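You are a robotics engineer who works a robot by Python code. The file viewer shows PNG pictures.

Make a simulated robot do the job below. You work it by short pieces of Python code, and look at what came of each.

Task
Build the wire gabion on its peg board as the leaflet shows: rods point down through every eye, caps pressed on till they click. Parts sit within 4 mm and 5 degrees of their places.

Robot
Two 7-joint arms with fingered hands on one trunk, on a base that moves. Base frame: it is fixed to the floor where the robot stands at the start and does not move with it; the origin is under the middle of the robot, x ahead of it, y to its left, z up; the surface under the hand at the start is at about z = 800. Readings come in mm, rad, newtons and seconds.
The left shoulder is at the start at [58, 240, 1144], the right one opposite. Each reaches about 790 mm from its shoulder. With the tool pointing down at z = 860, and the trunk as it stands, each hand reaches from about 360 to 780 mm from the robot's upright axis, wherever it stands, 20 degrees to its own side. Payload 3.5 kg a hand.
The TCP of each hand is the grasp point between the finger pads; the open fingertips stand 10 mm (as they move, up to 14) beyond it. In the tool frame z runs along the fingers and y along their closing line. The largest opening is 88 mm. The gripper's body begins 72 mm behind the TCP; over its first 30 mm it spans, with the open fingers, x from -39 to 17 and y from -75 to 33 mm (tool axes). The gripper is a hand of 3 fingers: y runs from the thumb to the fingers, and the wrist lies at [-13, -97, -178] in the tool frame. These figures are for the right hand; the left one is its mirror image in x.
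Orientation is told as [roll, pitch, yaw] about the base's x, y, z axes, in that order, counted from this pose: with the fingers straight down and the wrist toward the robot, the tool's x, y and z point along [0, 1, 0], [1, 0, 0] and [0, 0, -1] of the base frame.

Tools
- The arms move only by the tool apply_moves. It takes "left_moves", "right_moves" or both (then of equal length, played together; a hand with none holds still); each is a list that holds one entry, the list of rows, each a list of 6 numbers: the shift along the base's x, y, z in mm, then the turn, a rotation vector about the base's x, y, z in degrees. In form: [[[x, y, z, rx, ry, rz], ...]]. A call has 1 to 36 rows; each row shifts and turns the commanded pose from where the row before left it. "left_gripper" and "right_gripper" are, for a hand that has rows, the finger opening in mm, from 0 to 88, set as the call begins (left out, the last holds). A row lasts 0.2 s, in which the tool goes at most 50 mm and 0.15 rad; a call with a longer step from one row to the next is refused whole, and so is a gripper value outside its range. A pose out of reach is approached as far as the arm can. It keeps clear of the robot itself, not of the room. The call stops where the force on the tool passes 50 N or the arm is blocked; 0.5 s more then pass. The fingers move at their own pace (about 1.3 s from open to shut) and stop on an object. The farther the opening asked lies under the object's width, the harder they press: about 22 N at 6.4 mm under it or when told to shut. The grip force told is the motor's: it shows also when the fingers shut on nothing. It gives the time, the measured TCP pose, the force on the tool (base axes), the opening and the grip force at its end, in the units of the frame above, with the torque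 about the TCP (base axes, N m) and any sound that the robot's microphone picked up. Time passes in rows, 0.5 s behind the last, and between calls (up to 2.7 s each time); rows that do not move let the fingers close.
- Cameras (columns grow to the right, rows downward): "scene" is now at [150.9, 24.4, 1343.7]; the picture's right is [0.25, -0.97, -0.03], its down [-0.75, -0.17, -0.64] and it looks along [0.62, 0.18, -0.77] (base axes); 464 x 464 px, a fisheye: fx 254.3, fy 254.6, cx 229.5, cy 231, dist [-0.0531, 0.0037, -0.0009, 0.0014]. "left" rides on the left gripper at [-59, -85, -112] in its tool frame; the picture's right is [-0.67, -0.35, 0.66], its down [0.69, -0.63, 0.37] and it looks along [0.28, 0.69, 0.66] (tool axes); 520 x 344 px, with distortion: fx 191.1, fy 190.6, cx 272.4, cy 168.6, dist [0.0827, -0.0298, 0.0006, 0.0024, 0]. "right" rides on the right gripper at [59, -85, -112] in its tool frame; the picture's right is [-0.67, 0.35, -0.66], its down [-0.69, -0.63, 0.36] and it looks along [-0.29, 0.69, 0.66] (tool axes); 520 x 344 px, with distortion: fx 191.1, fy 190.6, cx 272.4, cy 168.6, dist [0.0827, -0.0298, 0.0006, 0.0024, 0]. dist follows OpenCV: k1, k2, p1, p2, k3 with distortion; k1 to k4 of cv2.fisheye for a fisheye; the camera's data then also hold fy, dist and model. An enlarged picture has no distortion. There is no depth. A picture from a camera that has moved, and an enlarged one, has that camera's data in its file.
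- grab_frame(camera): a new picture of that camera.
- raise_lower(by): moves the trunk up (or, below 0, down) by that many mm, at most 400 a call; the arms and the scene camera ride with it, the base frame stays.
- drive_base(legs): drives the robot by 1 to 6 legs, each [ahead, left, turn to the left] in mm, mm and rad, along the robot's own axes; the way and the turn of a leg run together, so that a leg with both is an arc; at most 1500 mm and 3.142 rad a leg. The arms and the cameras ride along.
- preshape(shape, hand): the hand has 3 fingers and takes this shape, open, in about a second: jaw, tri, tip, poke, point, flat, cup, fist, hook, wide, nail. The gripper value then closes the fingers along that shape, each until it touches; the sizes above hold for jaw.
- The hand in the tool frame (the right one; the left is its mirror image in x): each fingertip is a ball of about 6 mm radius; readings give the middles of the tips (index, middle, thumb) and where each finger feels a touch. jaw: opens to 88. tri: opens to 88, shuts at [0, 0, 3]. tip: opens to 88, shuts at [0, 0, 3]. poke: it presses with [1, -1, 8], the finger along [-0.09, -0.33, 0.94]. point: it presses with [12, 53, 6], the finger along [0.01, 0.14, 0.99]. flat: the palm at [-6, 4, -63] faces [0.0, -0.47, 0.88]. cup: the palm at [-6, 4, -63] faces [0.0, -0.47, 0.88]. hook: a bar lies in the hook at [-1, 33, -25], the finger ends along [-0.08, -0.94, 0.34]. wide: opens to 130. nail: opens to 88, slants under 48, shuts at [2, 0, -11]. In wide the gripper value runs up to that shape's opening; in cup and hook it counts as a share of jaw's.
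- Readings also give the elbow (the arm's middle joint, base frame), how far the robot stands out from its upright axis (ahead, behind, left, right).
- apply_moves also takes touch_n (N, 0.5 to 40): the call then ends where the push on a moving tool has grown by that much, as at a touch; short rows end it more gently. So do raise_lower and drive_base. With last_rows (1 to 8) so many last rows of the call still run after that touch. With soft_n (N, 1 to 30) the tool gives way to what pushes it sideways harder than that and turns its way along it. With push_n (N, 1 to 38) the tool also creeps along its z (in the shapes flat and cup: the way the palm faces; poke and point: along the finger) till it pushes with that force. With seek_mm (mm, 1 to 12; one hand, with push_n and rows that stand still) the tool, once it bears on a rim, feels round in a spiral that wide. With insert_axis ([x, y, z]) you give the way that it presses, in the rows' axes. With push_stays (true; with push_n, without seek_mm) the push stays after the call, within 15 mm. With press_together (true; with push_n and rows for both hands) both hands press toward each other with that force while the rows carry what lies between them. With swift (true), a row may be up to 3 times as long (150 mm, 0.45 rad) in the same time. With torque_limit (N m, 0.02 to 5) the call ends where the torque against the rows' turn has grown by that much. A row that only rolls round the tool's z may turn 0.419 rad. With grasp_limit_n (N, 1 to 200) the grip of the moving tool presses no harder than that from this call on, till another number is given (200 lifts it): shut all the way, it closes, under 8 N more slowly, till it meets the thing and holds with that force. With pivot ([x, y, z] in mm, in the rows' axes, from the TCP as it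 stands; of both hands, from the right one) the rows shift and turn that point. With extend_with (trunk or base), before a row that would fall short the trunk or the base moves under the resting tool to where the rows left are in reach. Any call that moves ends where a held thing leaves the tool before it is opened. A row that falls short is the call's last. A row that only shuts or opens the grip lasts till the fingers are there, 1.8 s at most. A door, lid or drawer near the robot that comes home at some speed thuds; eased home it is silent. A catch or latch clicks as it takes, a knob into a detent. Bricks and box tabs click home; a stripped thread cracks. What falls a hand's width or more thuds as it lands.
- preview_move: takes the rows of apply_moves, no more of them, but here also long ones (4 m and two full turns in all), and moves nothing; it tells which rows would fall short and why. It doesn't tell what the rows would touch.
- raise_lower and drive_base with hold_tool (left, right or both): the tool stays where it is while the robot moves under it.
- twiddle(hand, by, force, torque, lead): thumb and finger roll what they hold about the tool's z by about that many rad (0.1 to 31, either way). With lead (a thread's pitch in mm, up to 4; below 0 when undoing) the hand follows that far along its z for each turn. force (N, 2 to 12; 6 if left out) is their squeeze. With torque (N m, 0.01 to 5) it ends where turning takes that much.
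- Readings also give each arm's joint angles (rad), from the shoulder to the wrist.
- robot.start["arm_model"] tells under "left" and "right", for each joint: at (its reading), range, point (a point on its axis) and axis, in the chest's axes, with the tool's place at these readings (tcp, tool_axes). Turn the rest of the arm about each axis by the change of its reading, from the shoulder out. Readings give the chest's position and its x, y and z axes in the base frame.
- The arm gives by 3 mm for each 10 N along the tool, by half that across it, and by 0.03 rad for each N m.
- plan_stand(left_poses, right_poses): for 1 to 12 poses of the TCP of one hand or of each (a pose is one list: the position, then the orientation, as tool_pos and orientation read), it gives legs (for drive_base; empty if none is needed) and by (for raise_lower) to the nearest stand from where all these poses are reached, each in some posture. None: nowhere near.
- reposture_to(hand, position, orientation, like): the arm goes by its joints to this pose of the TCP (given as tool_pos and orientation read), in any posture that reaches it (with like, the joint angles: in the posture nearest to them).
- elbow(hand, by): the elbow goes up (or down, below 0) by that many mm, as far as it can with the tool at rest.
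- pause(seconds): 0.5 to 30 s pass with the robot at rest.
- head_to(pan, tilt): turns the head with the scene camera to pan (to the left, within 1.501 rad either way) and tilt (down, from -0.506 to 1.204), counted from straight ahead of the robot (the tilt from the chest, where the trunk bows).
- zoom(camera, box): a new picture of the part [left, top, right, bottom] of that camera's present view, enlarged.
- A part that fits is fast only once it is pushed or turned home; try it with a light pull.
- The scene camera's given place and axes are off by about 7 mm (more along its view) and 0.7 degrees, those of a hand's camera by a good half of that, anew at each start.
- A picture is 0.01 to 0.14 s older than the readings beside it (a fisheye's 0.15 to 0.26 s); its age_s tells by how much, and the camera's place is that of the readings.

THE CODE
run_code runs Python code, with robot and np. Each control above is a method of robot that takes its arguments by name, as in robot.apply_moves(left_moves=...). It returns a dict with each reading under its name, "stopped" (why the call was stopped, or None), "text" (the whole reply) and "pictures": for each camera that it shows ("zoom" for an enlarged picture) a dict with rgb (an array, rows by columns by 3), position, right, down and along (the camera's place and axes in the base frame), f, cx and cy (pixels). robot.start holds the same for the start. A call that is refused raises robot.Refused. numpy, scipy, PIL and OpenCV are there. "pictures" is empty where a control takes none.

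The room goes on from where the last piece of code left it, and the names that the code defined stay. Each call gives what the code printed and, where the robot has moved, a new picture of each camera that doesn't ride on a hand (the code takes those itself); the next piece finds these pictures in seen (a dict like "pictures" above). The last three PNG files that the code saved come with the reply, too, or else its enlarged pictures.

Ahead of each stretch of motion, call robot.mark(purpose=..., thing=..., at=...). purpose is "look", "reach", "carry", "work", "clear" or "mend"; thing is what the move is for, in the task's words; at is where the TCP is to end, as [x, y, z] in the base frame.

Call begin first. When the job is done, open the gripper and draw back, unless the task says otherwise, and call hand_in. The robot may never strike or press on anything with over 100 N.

Request:
begin()

```text
The code runs in /workdir/runs/start0.
clock: 0.0
left_tool_pos: [416.9, 375.8, 1143.1]
left_orientation: [0.001, 0.0, 0.0]
left_ft_force: [0.4, -0.4, 1.2]
left_wrist_torque: [-0.02, 0.04, -0.07]
left_grip_width: 87.5
left_grasp_force: 0.1
left_shape: jaw
left_fingertips: [[-5.9, 48.9, 1.5], [8.9, 50.1, 3.3], [-0.8, -50.4, 0.6]]
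left_joint angles: [0.297, 1.719, 0.407, 2.079, 2.126, -1.742, 1.18]
left_elbow: [103.0, 534.5, 1205.0]
right_tool_pos: [341.1, 32.9, 1160.7]
right_orientation: [0.0, 0.001, 0.0]
right_ft_force: [-0.2, -0.8, 0.2]
right_wrist_torque: [0.0, -0.01, 0.04]
right_grip_width: 87.5
right_grasp_force: 0.0
right_shape: jaw
right_fingertips: [[5.5, 48.3, 2.6], [-9.4, 50.0, 3.0], [0.6, -50.1, 1.3]]
right_joint angles: [2.316, 0.712, -1.265, 2.091, -2.166, 2.0, -1.909]
right_elbow: [304.1, -263.3, 1362.8]
trunk travel left (down, up): [-225.0, 230.0]
robot x, y, heading: [1.7, 1.9, 0.0]
stands out: [481.0, 230.0, 604.0, 322.0]
chest position: [13.2, 2.6, 1147.4]
chest axes: [[0.9899, -0.0002, -0.1421], [0.0, 1.0, -0.0016], [0.1421, 0.0015, 0.9899]]
head pan, tilt: [0.251, 0.733]
at 0 s; pictures: scene
```

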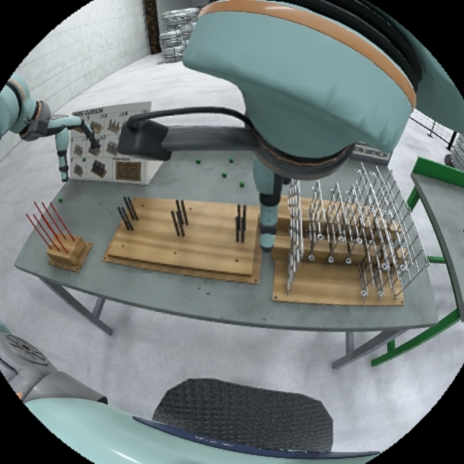

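```python
import numpy as np, cv2, json
from PIL import Image
print(robot.start.keys())
print(robot.start['text'] if 'text' in robot.start else '')
print(json.dumps(robot.start['arm_model'],default=str))
def save(p,name,s=1):
    im=Image.fromarray(np.asarray(p['rgb']).astype(np.uint8))
    if s!=1: im=im.resize((int(im.width*s),int(im.height*s)),Image.LANCZOS)
    im.save(name)
z=robot.zoom(camera='scene',box=[60,90,170,200])
print(z.keys(), z['pictures'].keys())
print({k:v for k,v in z['pictures']['zoom'].items() if k!='rgb'}, z['pictures']['zoom']['rgb'].shape)
save(z['pictures']['zoom'],'leaf.png')
l=robot.grab_frame(camera='left');r=robot.grab_frame(camera='right')
save(l['pictures']['left'],'l.png',2);save(r['pictures']['right'],'r.png',2)
print({k:v for k,v in l['pictures']['left'].items() if k!='rgb'})
```

```text
dict_keys(['stopped', 'text', 'clock', 'left_tool_pos', 'left_orientation', 'left_ft_force', 'left_wrist_torque', 'left_grip_width', 'left_grasp_force', 'left_shape', 'left_fingertips', 'left_joint angles', 'left_elbow', 'right_tool_pos', 'right_orientation', 'right_ft_force', 'right_wrist_torque', 'right_grip_width', 'right_grasp_force', 'right_shape', 'right_fingertips', 'right_joint angles', 'right_elbow', 'trunk travel left (down, up)', 'robot x, y, heading', 'stands out', 'chest position', 'chest axes', 'head pan, tilt', 'pictures', 'arm_model'])
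clock: 0.0
left_tool_pos: [416.9, 375.8, 1143.1]
left_orientation: [0.001, 0.0, 0.0]
left_ft_force: [0.4, -0.4, 1.2]
left_wrist_torque: [-0.02, 0.04, -0.07]
left_grip_width: 87.5
left_grasp_force: 0.1
left_shape: jaw
left_fingertips: [[-5.9, 48.9, 1.5], [8.9, 50.1, 3.3], [-0.8, -50.4, 0.6]]
left_joint angles: [0.297, 1.719, 0.407, 2.079, 2.126, -1.742, 1.18]
left_elbow: [103.0, 534.5, 1205.0]
right_tool_pos: [341.1, 32.9, 1160.7]
right_orientation: [0.0, 0.001, 0.0]
right_ft_force: [-0.2, -0.8, 0.2]
right_wrist_torque: [0.0, -0.01, 0.04]
right_grip_width: 87.5
right_grasp_force: 0.0
right_shape: jaw
right_fingertips: [[5.5, 48.3, 2.6], [-9.4, 50.0, 3.0], [0.6, -50.1, 1.3]]
right_joint angles: [2.316, 0.712, -1.265, 2.091, -2.166, 2.0, -1.909]
right_elbow: [304.1, -263.3, 1362.8]
trunk travel left (down, up): [-225.0, 230.0]
robot x, y, heading: [1.7, 1.9, 0.0]
stands out: [481.0, 230.0, 604.0, 322.0]
chest position: [13.2, 2.6, 1147.4]
chest axes: [[0.9899, -0.0002, -0.1421], [0.0, 1.0, -0.0016], [0.1421, 0.0015, 0.9899]]
head pan, tilt: [0.251, 0.733]
{"left": {"at": [0.29688, 1.7188, 0.40596, 2.07816, 2.12668, -1.74254, 1.17914], "range": [[-1.15192, 2.96706], [-0.40143, 2.56563], [-2.56563, 2.56563], [0.03491, 2.51327], [-2.86234, 2.86234], [-2.86234, 2.86234], [-3.00197, 3.00197]], "point": [[37.1, 171.2, 1.2], [42.9, 238.4, 2.1], [46.9, 327.5, 16.2], [78.1, 531.7, 67.2], [149.0, 500.2, 123.7], [274.5, 384.3, 216.5], [313.6, 384.4, 177.8]], "axis": [[0.0009, -0.9549, -0.297], [0.9556, -0.0867, 0.2816], [-0.0437, -0.9869, -0.1554], [0.645, 0.0909, -0.7587], [-0.6455, 0.5962, -0.4774], [-0.9184, -0.3301, -0.2181], [-0.7109, -0.002, 0.7032]], "slides": [false, false, false, false, false, false, false], "tcp": [396.0, 372.1, 54.5], "tool_axes": [[-0.0001, 1.0, 0.0027], [0.9895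, -0.0003, 0.1446], [0.1446, 0.0027, -0.9895]]}, "right": {"at": [2.31658, 0.71244, -1.26501, 2.0916, -2.16543, 1.99997, -1.90887], "range": [[-1.15192, 2.96706], [-0.40143, 2.56563], [-2.56563, 2.56563], [0.03491, 2.51327], [-2.86234, 2.86234], [-2.86234, 2.86234], [-3.00197, 3.00197]], "point": [[37.2, -174.8, 0.6], [51.8, -232.3, 32.5], [112.4, -250.4, 97.0], [256.1, -264.4, 253.2], [249.5, -168.8, 257.6], [197.3, 15.2, 222.7], [236.3, 15.3, 184.0]], "axis": [[-0.0005, -0.9558, 0.2941], [0.6802, -0.2159, -0.7005], [0.6714, -0.2001, 0.7136], [-0.7372, -0.0819, 0.6707], [-0.2684, 0.9465, -0.1794], [-0.2214, 0.2891, -0.9313], [0.7092, 0.0022, -0.705]], "slides": [false, false, false, false, false, false, false], "tcp": [318.5, 28.3, 60.5], "tool_axes": [[-0.0008, 1.0, 0.0023], [0.9898, 0.0004, 0.1422], [0.1422, 0.0024, -0.9898]]}}
dict_keys(['stopped', 'text', '2.48 times; it has an f, cx and cy of its own', 'pictures']) dict_keys(['zoom'])
{'position': array([ 150.9,   24.4, 1343.7]), 'right': array([ 0.2469, -0.9684, -0.0339]), 'down': array([-0.7472, -0.168 , -0.643 ]), 'along': array([ 0.617 ,  0.1841, -0.7651]), 'f': 631.3, 'cx': 615.8, 'cy': 527.1, 'age_s': 0.179} (464, 464, 3)
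{'position': array([ 331.8,  316.2, 1255. ]), 'right': array([-0.3488, -0.6693, -0.656 ]), 'down': array([-0.6285,  0.6863, -0.3659]), 'along': array([ 0.6951,  0.2847, -0.6601]), 'f': 191.1, 'cx': 272.4, 'cy': 168.6, 'fy': 190.6, 'dist': array([ 0.0827, -0.0298,  0.0006,  0.0024,  0.    ]), 'model': 'radial', 'age_s': 0.042}
at 0 s; pictures: leaf.png, l.png, r.png
```

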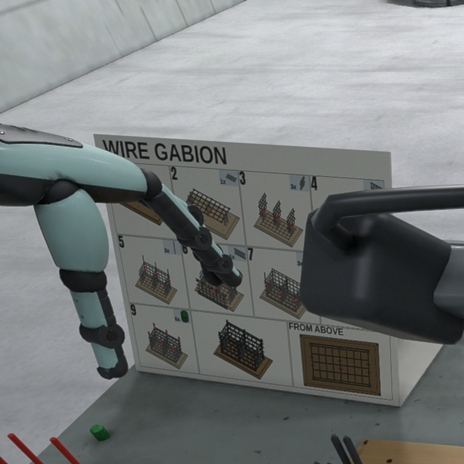

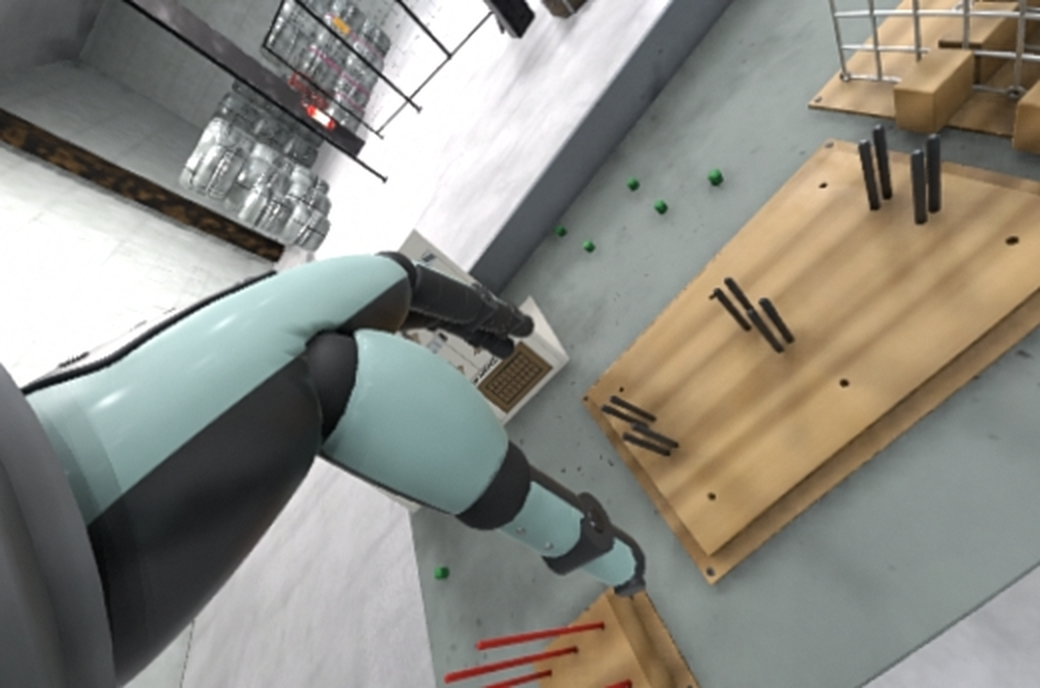

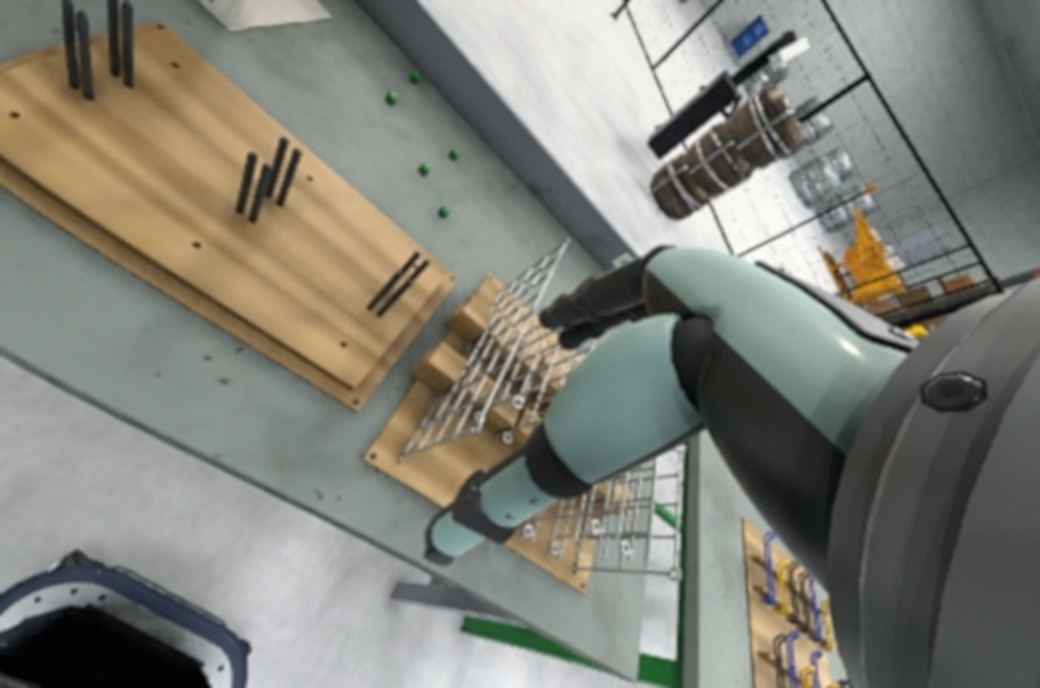

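```python
def zoom(cam,box,name=None,s=2):
    z=robot.zoom(camera=cam,box=[int(b) for b in box]); p=z['pictures']['zoom']
    if name: save(p,name,s)
    return p
zoom('scene',[265,155,425,315],'a.png')
zoom('scene',[95,150,275,330],'b.png')
zoom('scene',[15,185,105,275],'c.png')
```

```text
at 0 s; pictures: a.png, b.png, c.png
```

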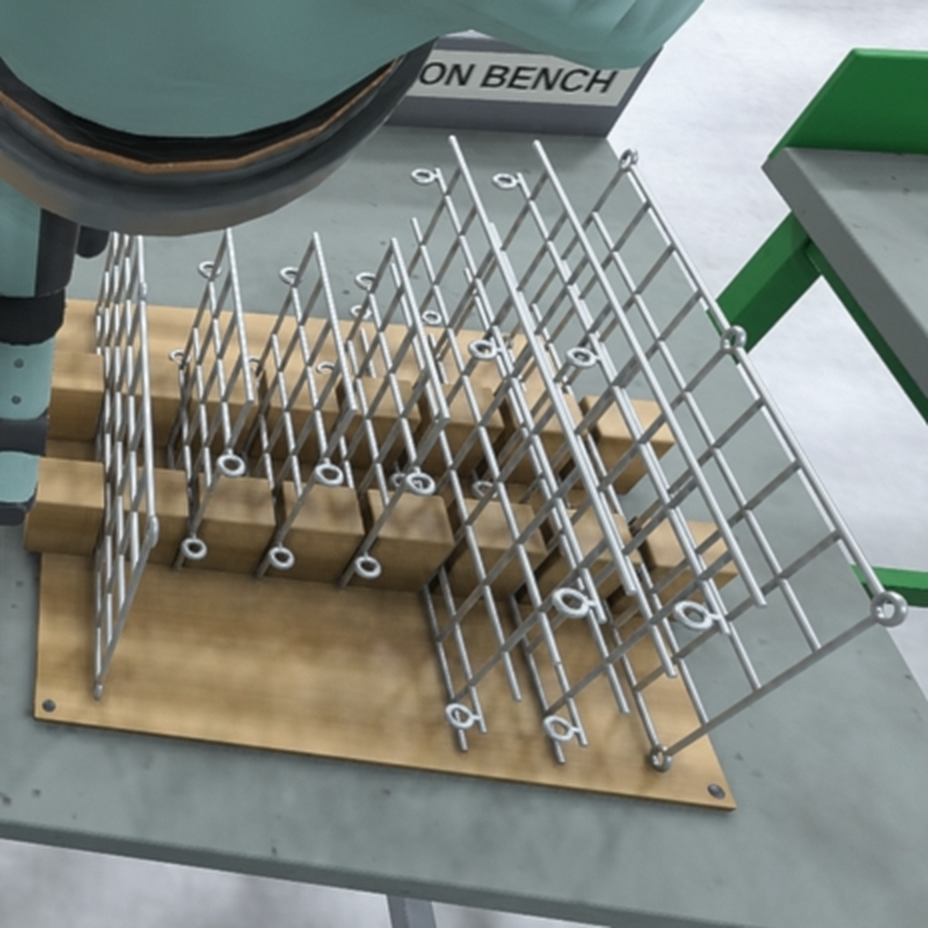

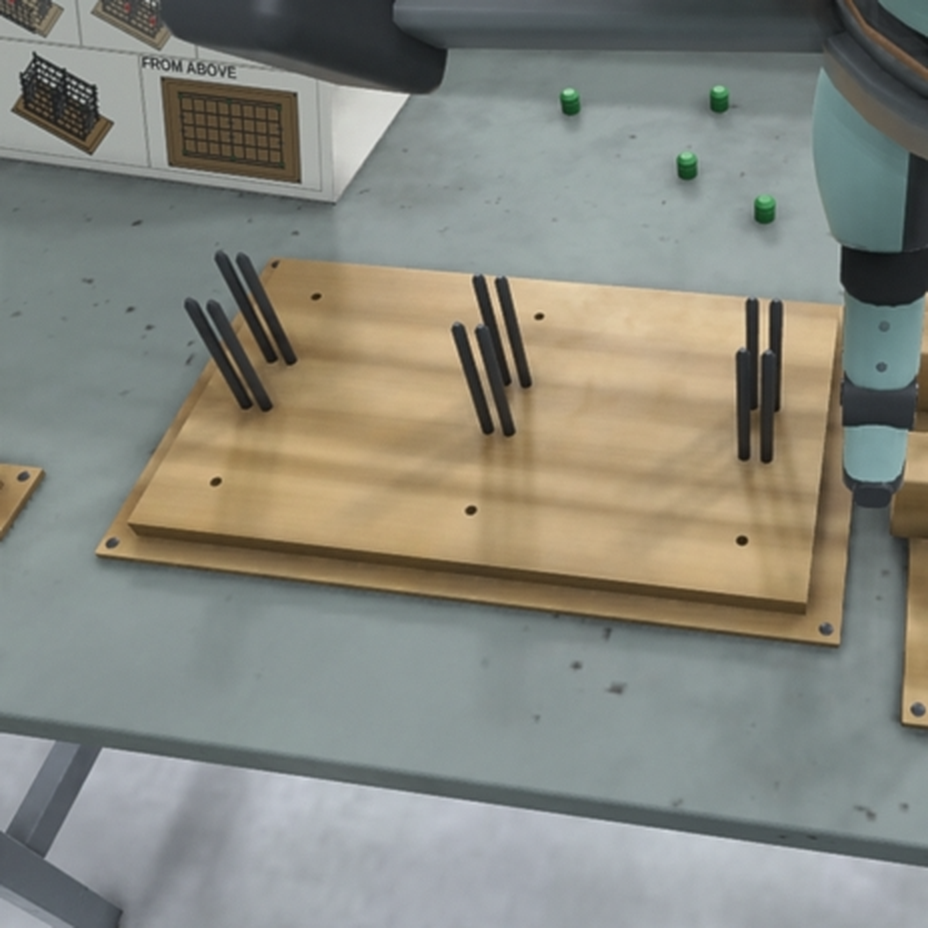

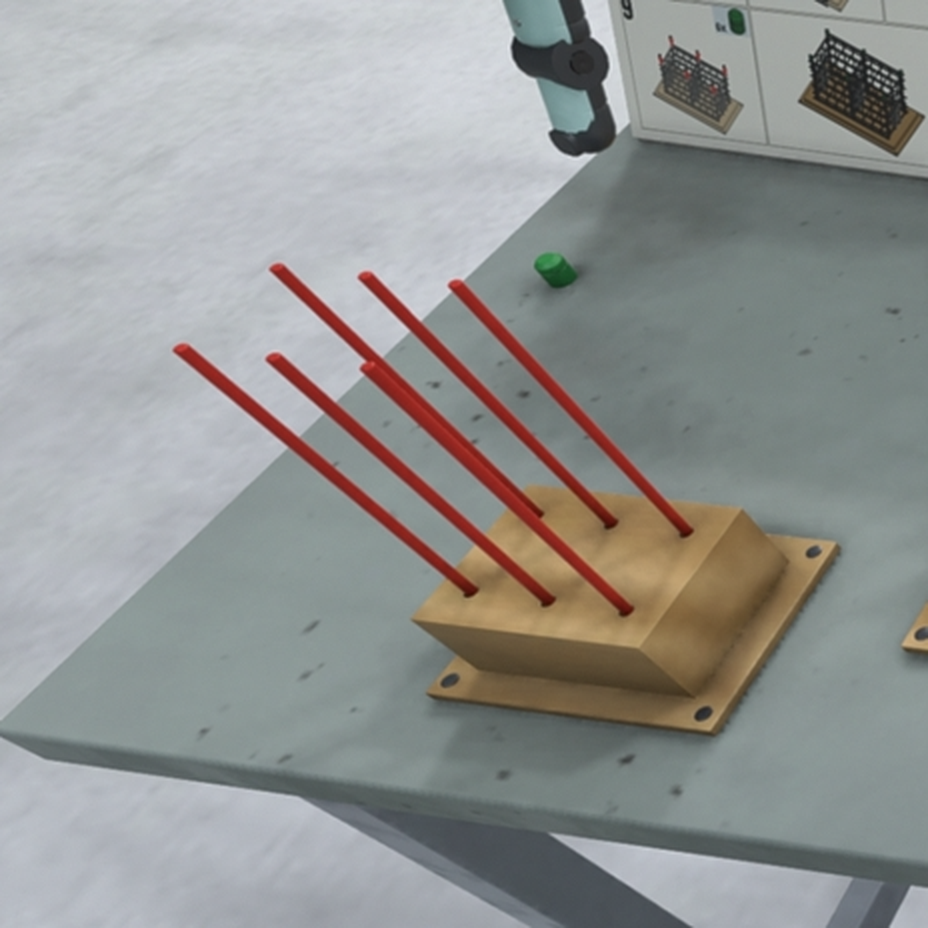

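```python
zoom('scene',[68,100,118,150],'a.png')
zoom('scene',[68,135,118,185],'b.png')
zoom('scene',[105,135,155,185],'c.png')
```

```text
at 0 s; pictures: a.png, b.png, c.png
```

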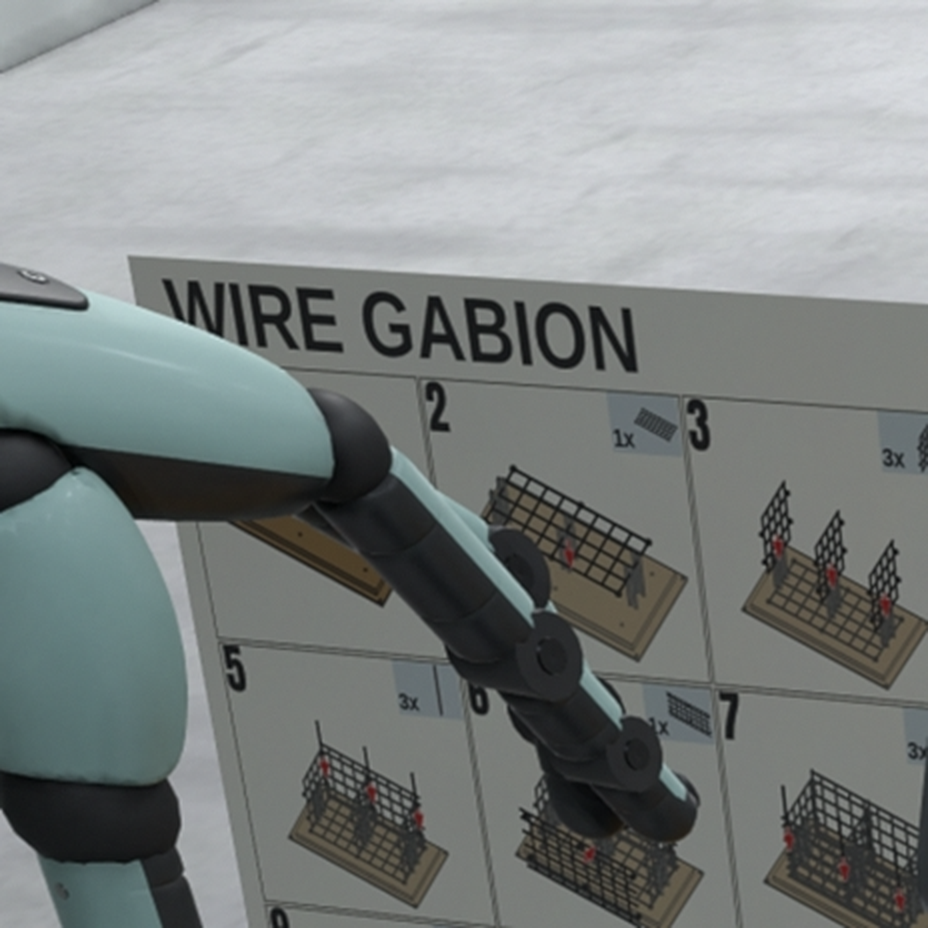

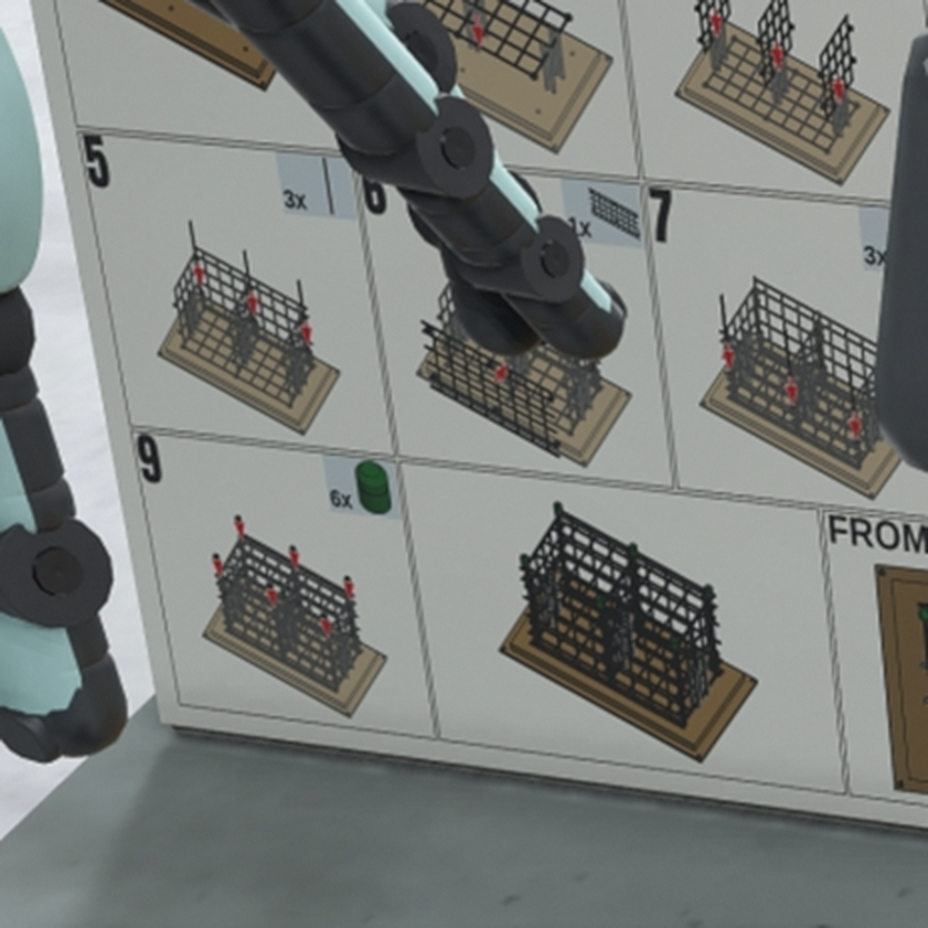

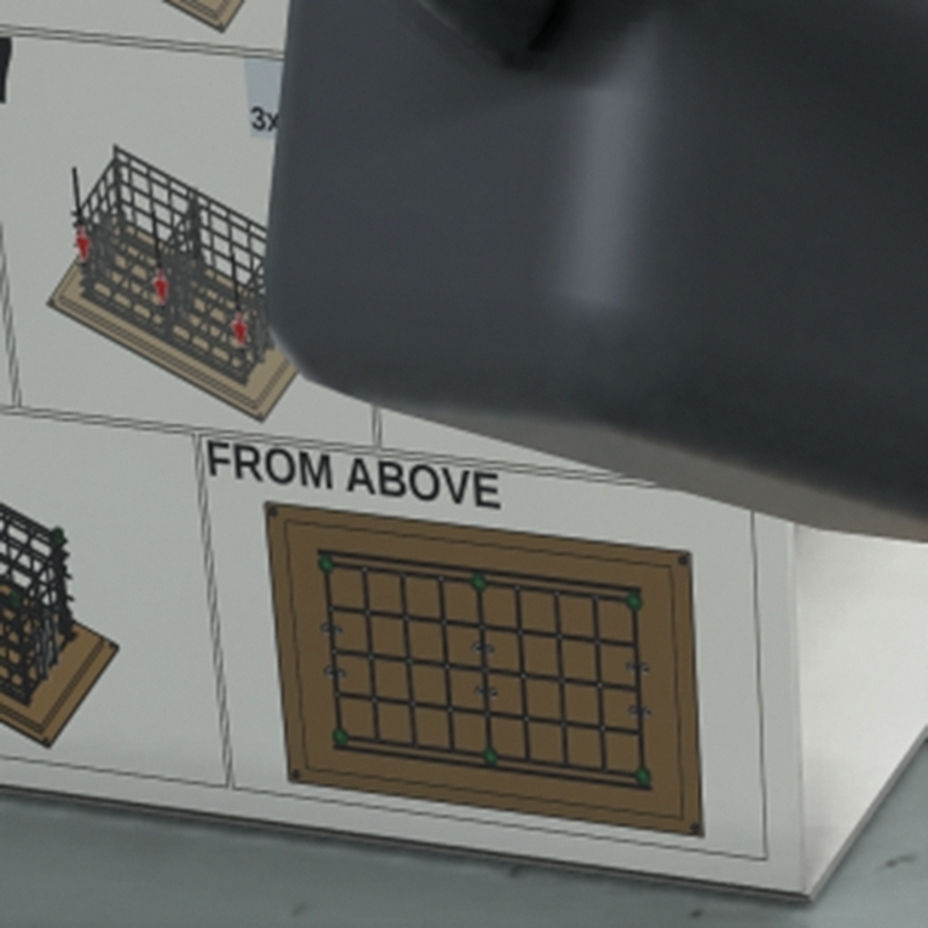

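```python
import pickle, os, time
from scipy.spatial.transform import Rotation as Rot
from scipy.optimize import least_squares
DB={}
state=dict(robot.start)
def upd(r):
    for k,v in r.items():
        if k not in('pictures',): state[k]=v
    return r
def zoom(cam,box,name=None,s=2,key=None):
    z=robot.zoom(camera=cam,box=[int(b) for b in box]); p=dict(z['pictures']['zoom'])
    p['cam']=cam; p['state']={k:state[k] for k in state if k not in('text','pictures','arm_model')}
    if key: DB[key]=p
    if name: save(p,name,s)
    return p
def grab(cam,name=None,s=2,key=None):
    z=robot.grab_frame(camera=cam); p=dict(z['pictures'][cam])
    p['cam']=cam; p['state']={k:state[k] for k in state if k not in('text','pictures','arm_model')}
    if key: DB[key]=p
    if name: save(p,name,s)
    return p
p=grab('scene',key='s0'); print({k:v for k,v in p.items() if k not in('rgb','state')})
grab('left',key='l0');grab('right',key='r0')
p=zoom('left',[280,50,520,300],'a.png',key='l0b'); print(p['rgb'].shape,p['f'],p['cx'],p['cy'])
p=zoom('right',[0,0,240,215],'b.png',key='r0b'); print(p['rgb'].shape,p['f'],p['cx'],p['cy'])
p=zoom('scene',[95,150,275,330],'c.png',key='s0b'); print(p['rgb'].shape,p['f'],p['cx'],p['cy'])
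```

```text
{'position': array([ 150.9,   24.4, 1343.7]), 'right': array([ 0.2469, -0.9684, -0.0339]), 'down': array([-0.7472, -0.168 , -0.643 ]), 'along': array([ 0.617 ,  0.1841, -0.7651]), 'f': 254.3, 'cx': 229.5, 'cy': 231.0, 'fy': 254.6, 'dist': array([-0.0531,  0.0037, -0.0009,  0.0014]), 'model': 'fisheye', 'age_s': 0.179, 'cam': 'scene'}
(347, 520, 3) 272.0 88.4 164.9
(347, 520, 3) 300.1 506.2 274.0
(464, 464, 3) 547.8 354.5 205.6
at 0 s; pictures: a.png, b.png, c.png
```

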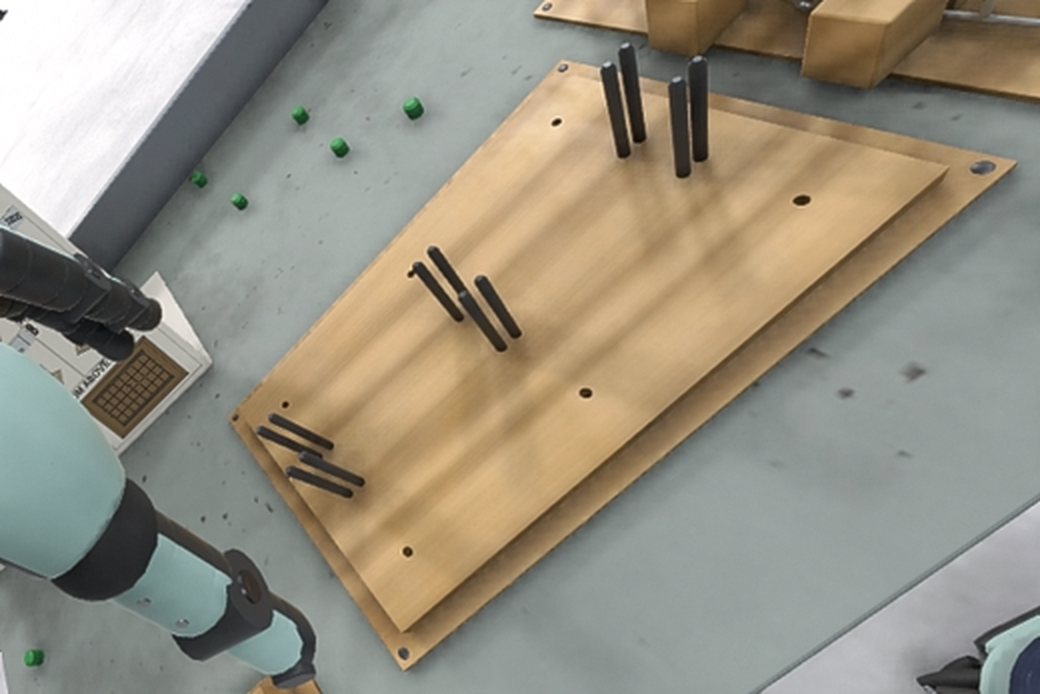

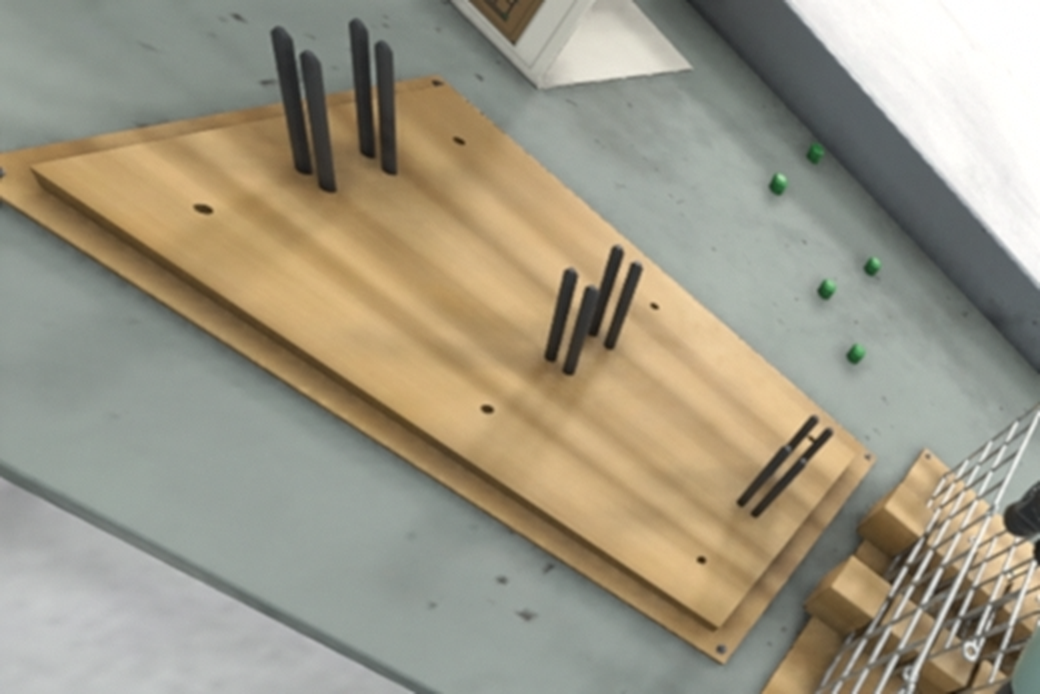

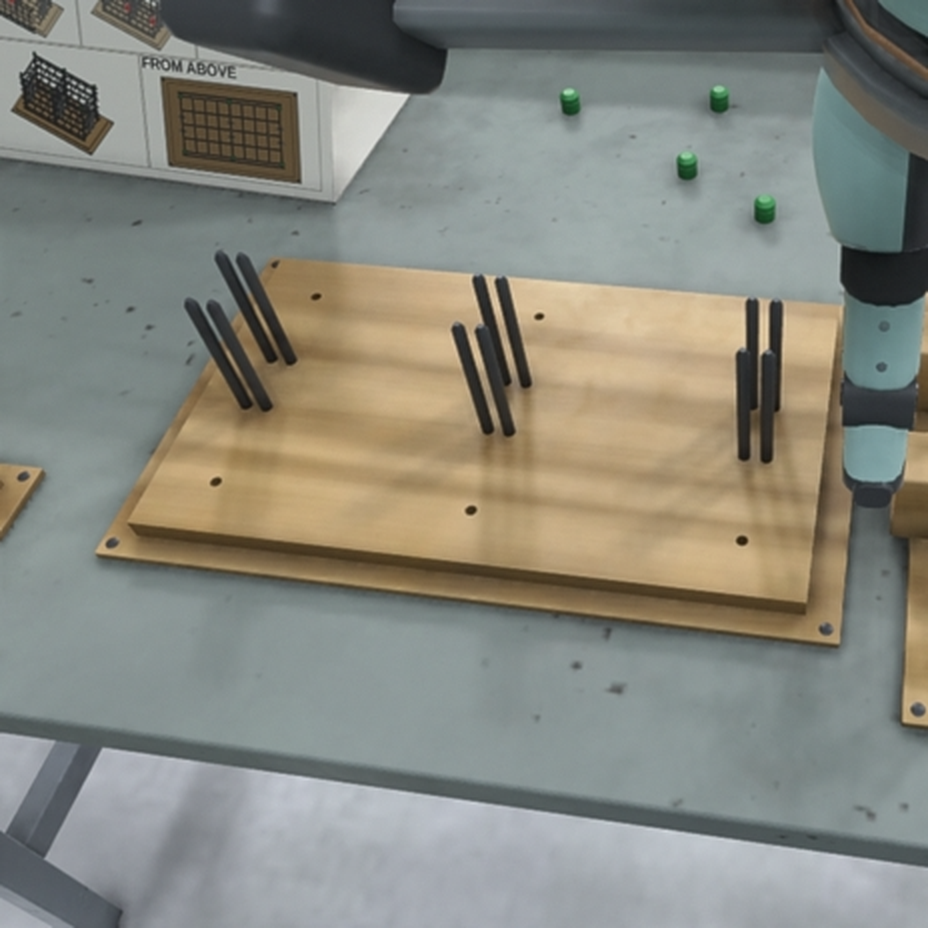

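```python
np.set_printoptions(precision=1,suppress=True,linewidth=150)
def camRT(p):
    R=np.array([p['right'],p['down'],p['along']]).T  # cam->base
    U,_,Vt=np.linalg.svd(R); R=U@Vt
    return R,np.array(p['position'],float)
def ray_c(p,uv):
    uv=np.array(uv,float).reshape(-1,1,2)
    K=np.array([[p['f'],0,p['cx']],[0,p.get('fy',p['f']),p['cy']],[0,0,1]])
    m=p.get('model')
    if m=='fisheye': n=cv2.fisheye.undistortPoints(uv,K,np.array(p['dist'])).reshape(-1,2)
    elif m=='radial': n=cv2.undistortPointsIter(uv,K,np.array(p['dist']),None,None,(3,50,1e-9)).reshape(-1,2)
    else: n=(uv.reshape(-1,2)-[p['cx'],p['cy']])/p['f']
    return np.c_[n,np.ones(len(n))]
def proj_c(p,Xc):
    Xc=np.array(Xc,float).reshape(-1,3)
    K=np.array([[p['f'],0,p['cx']],[0,p.get('fy',p['f']),p['cy']],[0,0,1]])
    m=p.get('model')
    if m=='fisheye': return cv2.fisheye.projectPoints(Xc.reshape(-1,1,3),np.zeros(3),np.zeros(3),K,np.array(p['dist']))[0].reshape(-1,2)
    if m=='radial': return cv2.projectPoints(Xc,np.zeros(3),np.zeros(3),K,np.array(p['dist']))[0].reshape(-1,2)
    return Xc[:,:2]/Xc[:,2:]*p['f']+[p['cx'],p['cy']]
CAL={'scene':np.zeros(6),'left':np.zeros(6),'right':np.zeros(6)} # in camera frame: rotvec(rad), shift(mm)
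def pose(p,cal=None):
    R,t=camRT(p); c=(cal or CAL)[p['cam']]
    R2=R@Rot.from_rotvec(c[:3]).as_matrix(); t2=t+R@c[3:]
    if 'fix' in p:
        R2=Rot.from_rotvec(p['fix'][:3]).as_matrix()@R2; t2=t2+p['fix'][3:]
    return R2,t2
def proj(p,X,cal=None):
    R,t=pose(p,cal); return proj_c(p,(np.array(X,float).reshape(-1,3)-t)@R)
def ray(p,uv,cal=None):
    R,t=pose(p,cal); d=ray_c(p,uv)@R.T; d/=np.linalg.norm(d,axis=1)[:,None]; return t,d
def onz(p,uv,z):
    t,d=ray(p,uv); return t+d*((z-t[2])/d[:,2])[:,None]
def onplane(p,uv,n,X0):
    t,d=ray(p,uv); n=np.array(n,float); return t+d*(((np.array(X0)-t)@n)/(d@n))[:,None]
def tri(obs):
    A=np.zeros((3,3));b=np.zeros(3);L=[]
    for p,uv in obs:
        t,d=ray(p,uv); d=d[0]; M=np.eye(3)-np.outer(d,d); A+=M;b+=M@t;L.append((M,t))
    X=np.linalg.solve(A,b); return X,np.array([np.linalg.norm(M@(X-t)) for M,t in L])
def h(uv,s=2): return (np.array(uv,float)+0.5)/s-0.5
def darkc(p,uv,r=5):
    g=np.asarray(p['rgb']).astype(float).mean(2); u,v=np.round(uv).astype(int)
    w=g[v-r:v+r+1,u-r:u+r+1]; bg=np.median(np.r_[w[0],w[-1],w[:,0],w[:,-1]]); m=np.clip(bg-w-0.3*(bg-w.min()),0,None)
    yy,xx=np.mgrid[v-r:v+r+1,u-r:u+r+1]; return np.array([(m*xx).sum(),(m*yy).sum()])/m.sum()
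OBS=[] # (name,key,uv)
pts={'hFL':[(215,482),(407,552),(203,209)],'hFM':[(471,510),(586,393),(487,409)],'hFR':[(741,540),(801,200),(701,560)],
'hBL':[(316,296),(285,404),(459,141)],'hBM':[(539,316),None,(654,306)],'hBR':[None,(557,122),None],
'sFL':[(111,542),(403,653),None],'sFR':[(826,629),(983,167),(720,649)],'sBL':[(274,264),(235,417),(437,83)],'sBR':[None,(563,68),(867,457)]}
for n,l in pts.items():
    o=[]
    for k,uv in zip(['s0b','l0b','r0b'],l):
        if uv is None: continue
        u=darkc(DB[k],h(uv),4) if n[0]=='h' else h(uv)
        OBS.append((n,k,u)); o.append((DB[k],u))
    if len(o)>1: print(n,*tri(o))
pts={'c1':[(570,101),(239,202),(779,184)],'c2':[(719,98),(300,115),(872,266)],'c3':[(687,165),(339,147),(827,289)],'c4':[(765,208),(413,108),(856,354)],'c5':[None,(199,179),(816,154)],
'pL1':[(190,299),(289,469),(279,29)],'pL2':[(213,301),(301,454),(309,53)],'pL3':[(220,252),(260,430),(357,21)],'pL4':[(242,254),(272,417),(383,43)],
'pM1':[(457,324),(462,292),(570,270)],'pM2':[(481,325),(480,278),(591,287)],'pM3':[(478,276),(417,264),(617,247)],'pM4':[(501,277),(433,248),(636,264)],
'pR1':[(742,350),(678,79),(788,449)],'pR2':[(768,352),(698,59),(803,461)],'pR3':[(752,299),(608,64),(814,417)],'pR4':[(776,301),(626,45),(829,430)]}
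for n,l in pts.items():
    o=[]
    for k,uv in zip(['s0b','l0b','r0b'],l):
        if uv is None: continue
        u=h(uv); OBS.append((n,k,u)); o.append((DB[k],u))
    if len(o)>1: print(n,*tri(o))
```

```text
hFL [448.9 426.  825.6] [3.  2.  1.1]
hFM [461.2 266.3 830.4] [3.3 1.1 2.4]
hFR [474.3 110.1 833.4] [3.8 0.7 3.5]
hBL [608.8 442.  824.2] [2.3 0.4 2.4]
hBM [603.4 273.3 847.1] [2.8 2.8]
sFL [402.7 474.2 811.8] [3. 3.]
sFR [437.4  56.1 821.1] [4.3 0.9 4.1]
sBL [644.4 497.6 812. ] [1.6 0.9 2.4]
sBR [670.   81.  824.4] [2.1 2.1]
c1 [874.1 348.  816.7] [2.3 0.8 3. ]
c2 [895.5 226.6 821.4] [2.8 1.2 4. ]
c3 [807.9 230.1 819.7] [2.5 1.2 3.5]
c4 [768.6 160.5 820.5] [3.1 0.8 3.8]
c5 [965.4 366.3 818.9] [2.9 2.9]
pL1 [507.6 437.6 918.4] [3.1 0.7 2.5]
pL2 [510.3 424.8 917.4] [2.9 0.6 2.9]
pL3 [546.6 441.1 918.7] [3.2 0.9 2.3]
pL4 [548.3 427.8 918.4] [3.2 0.8 2.5]
pM1 [519.2 277.9 922.8] [2.9 1.6 4. ]
pM2 [519.8 264.5 923.1] [3.7 0.2 3.7]
pM3 [558.2 281.8 921.7] [3.1 1.1 3.8]
pM4 [558.4 267.8 923. ] [3.3 1.  4. ]
pR1 [531.4 121.5 925. ] [3.  0.7 3.6]
pR2 [532.7 108.5 925. ] [3.6 0.6 4.2]
pR3 [569.9 125.7 924.9] [3.7 1.5 4.9]
pR4 [571.1 112.4 924.9] [3.5 1.6 4.7]
at 0 s; pictures: none, as the robot has not moved
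```

```python
zoom('scene',[270,220,345,295],'a.png',key='s0r1')
zoom('scene',[335,230,410,305],'b.png',key='s0r2')
zoom('scene',[335,160,410,235],'c.png',key='s0r3')
zoom('scene',[270,165,345,240],key='s0r4')
zoom('scene',[360,200,435,275],key='s0r5')
zoom('scene',[265,155,435,325],key='s0r')
```

```text
at 0 s; pictures: a.png, b.png, c.png
```

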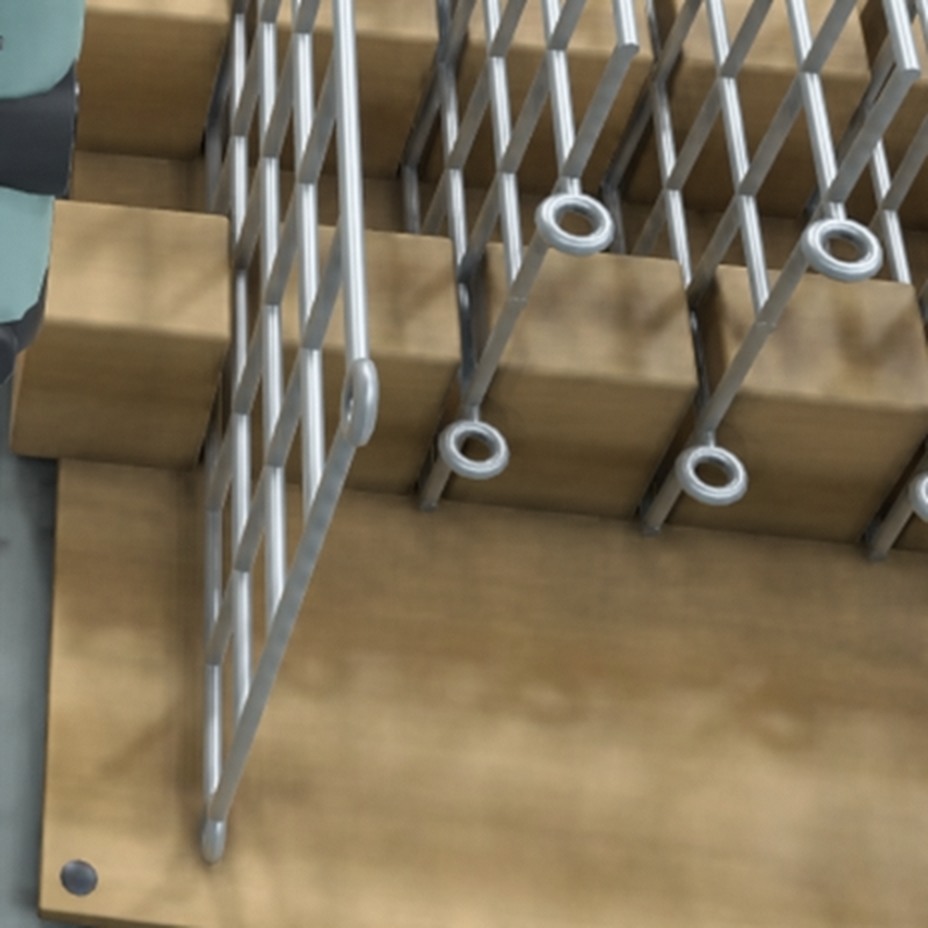

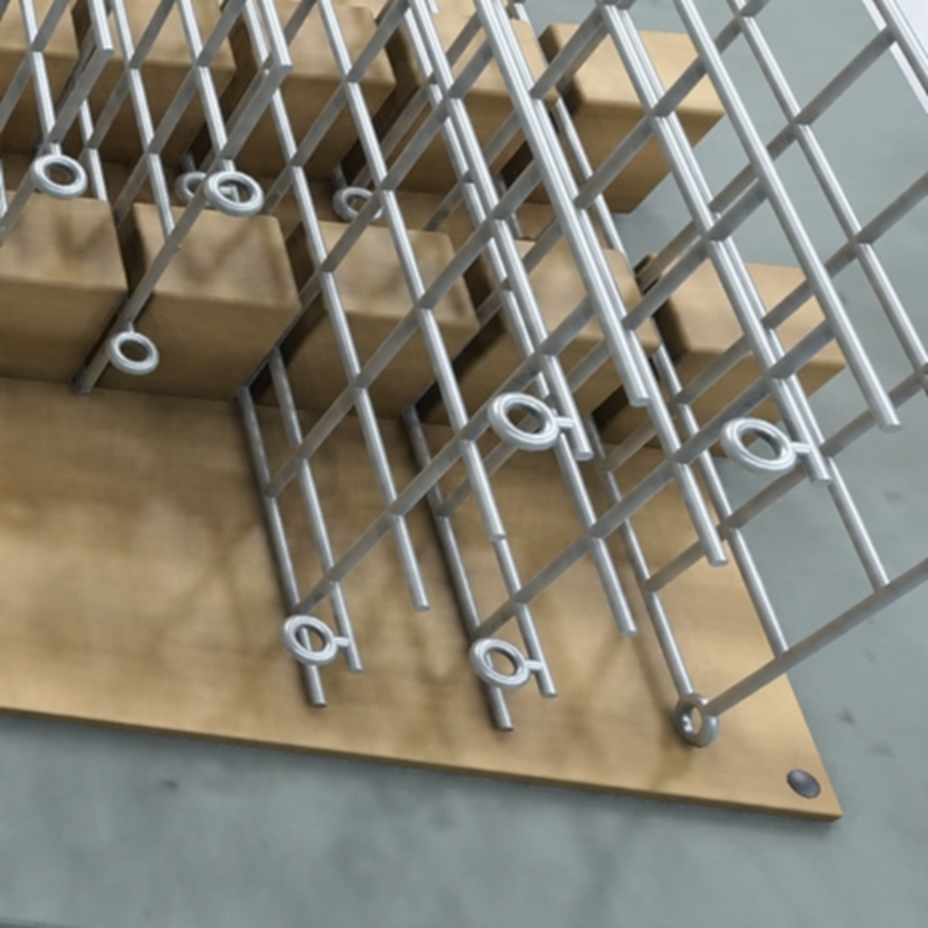

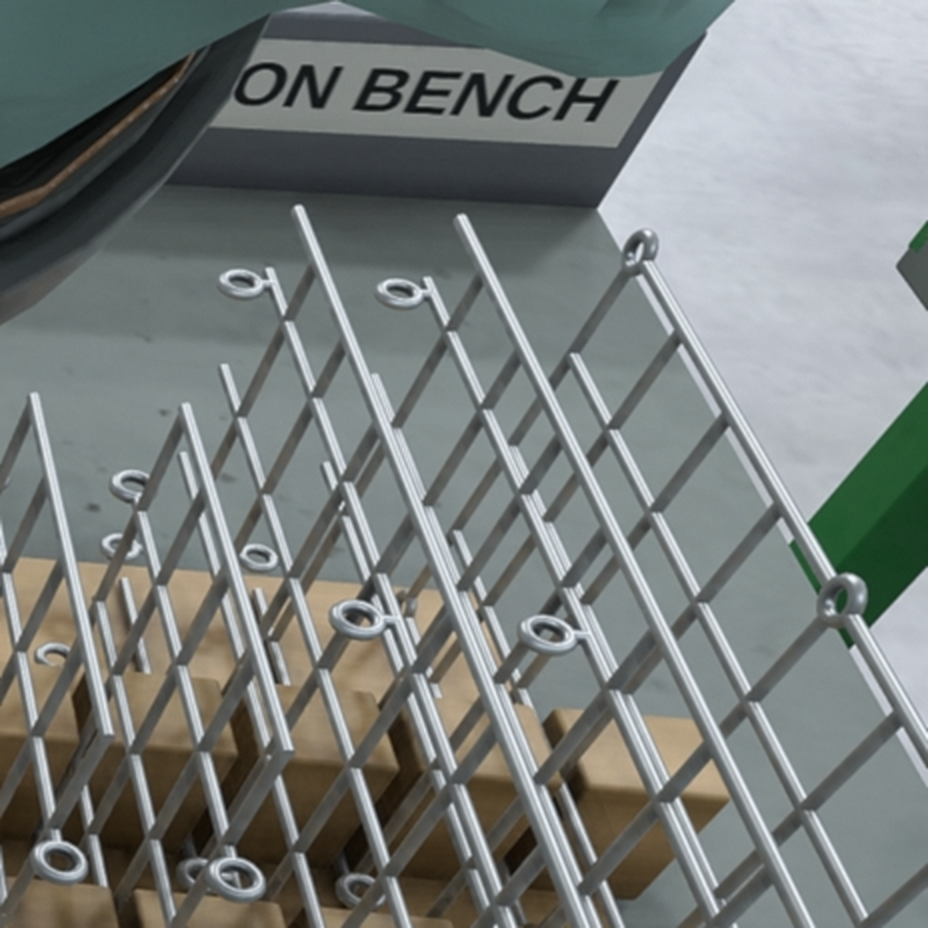

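```python
zoom('right',[180,110,330,245],'a.png',key='r0r1')
zoom('right',[250,215,370,305],'b.png',key='r0r2')
zoom('left',[395,0,520,83],'c.png',key='l0r1')
```

```text
at 0 s; pictures: a.png, b.png, c.png
```

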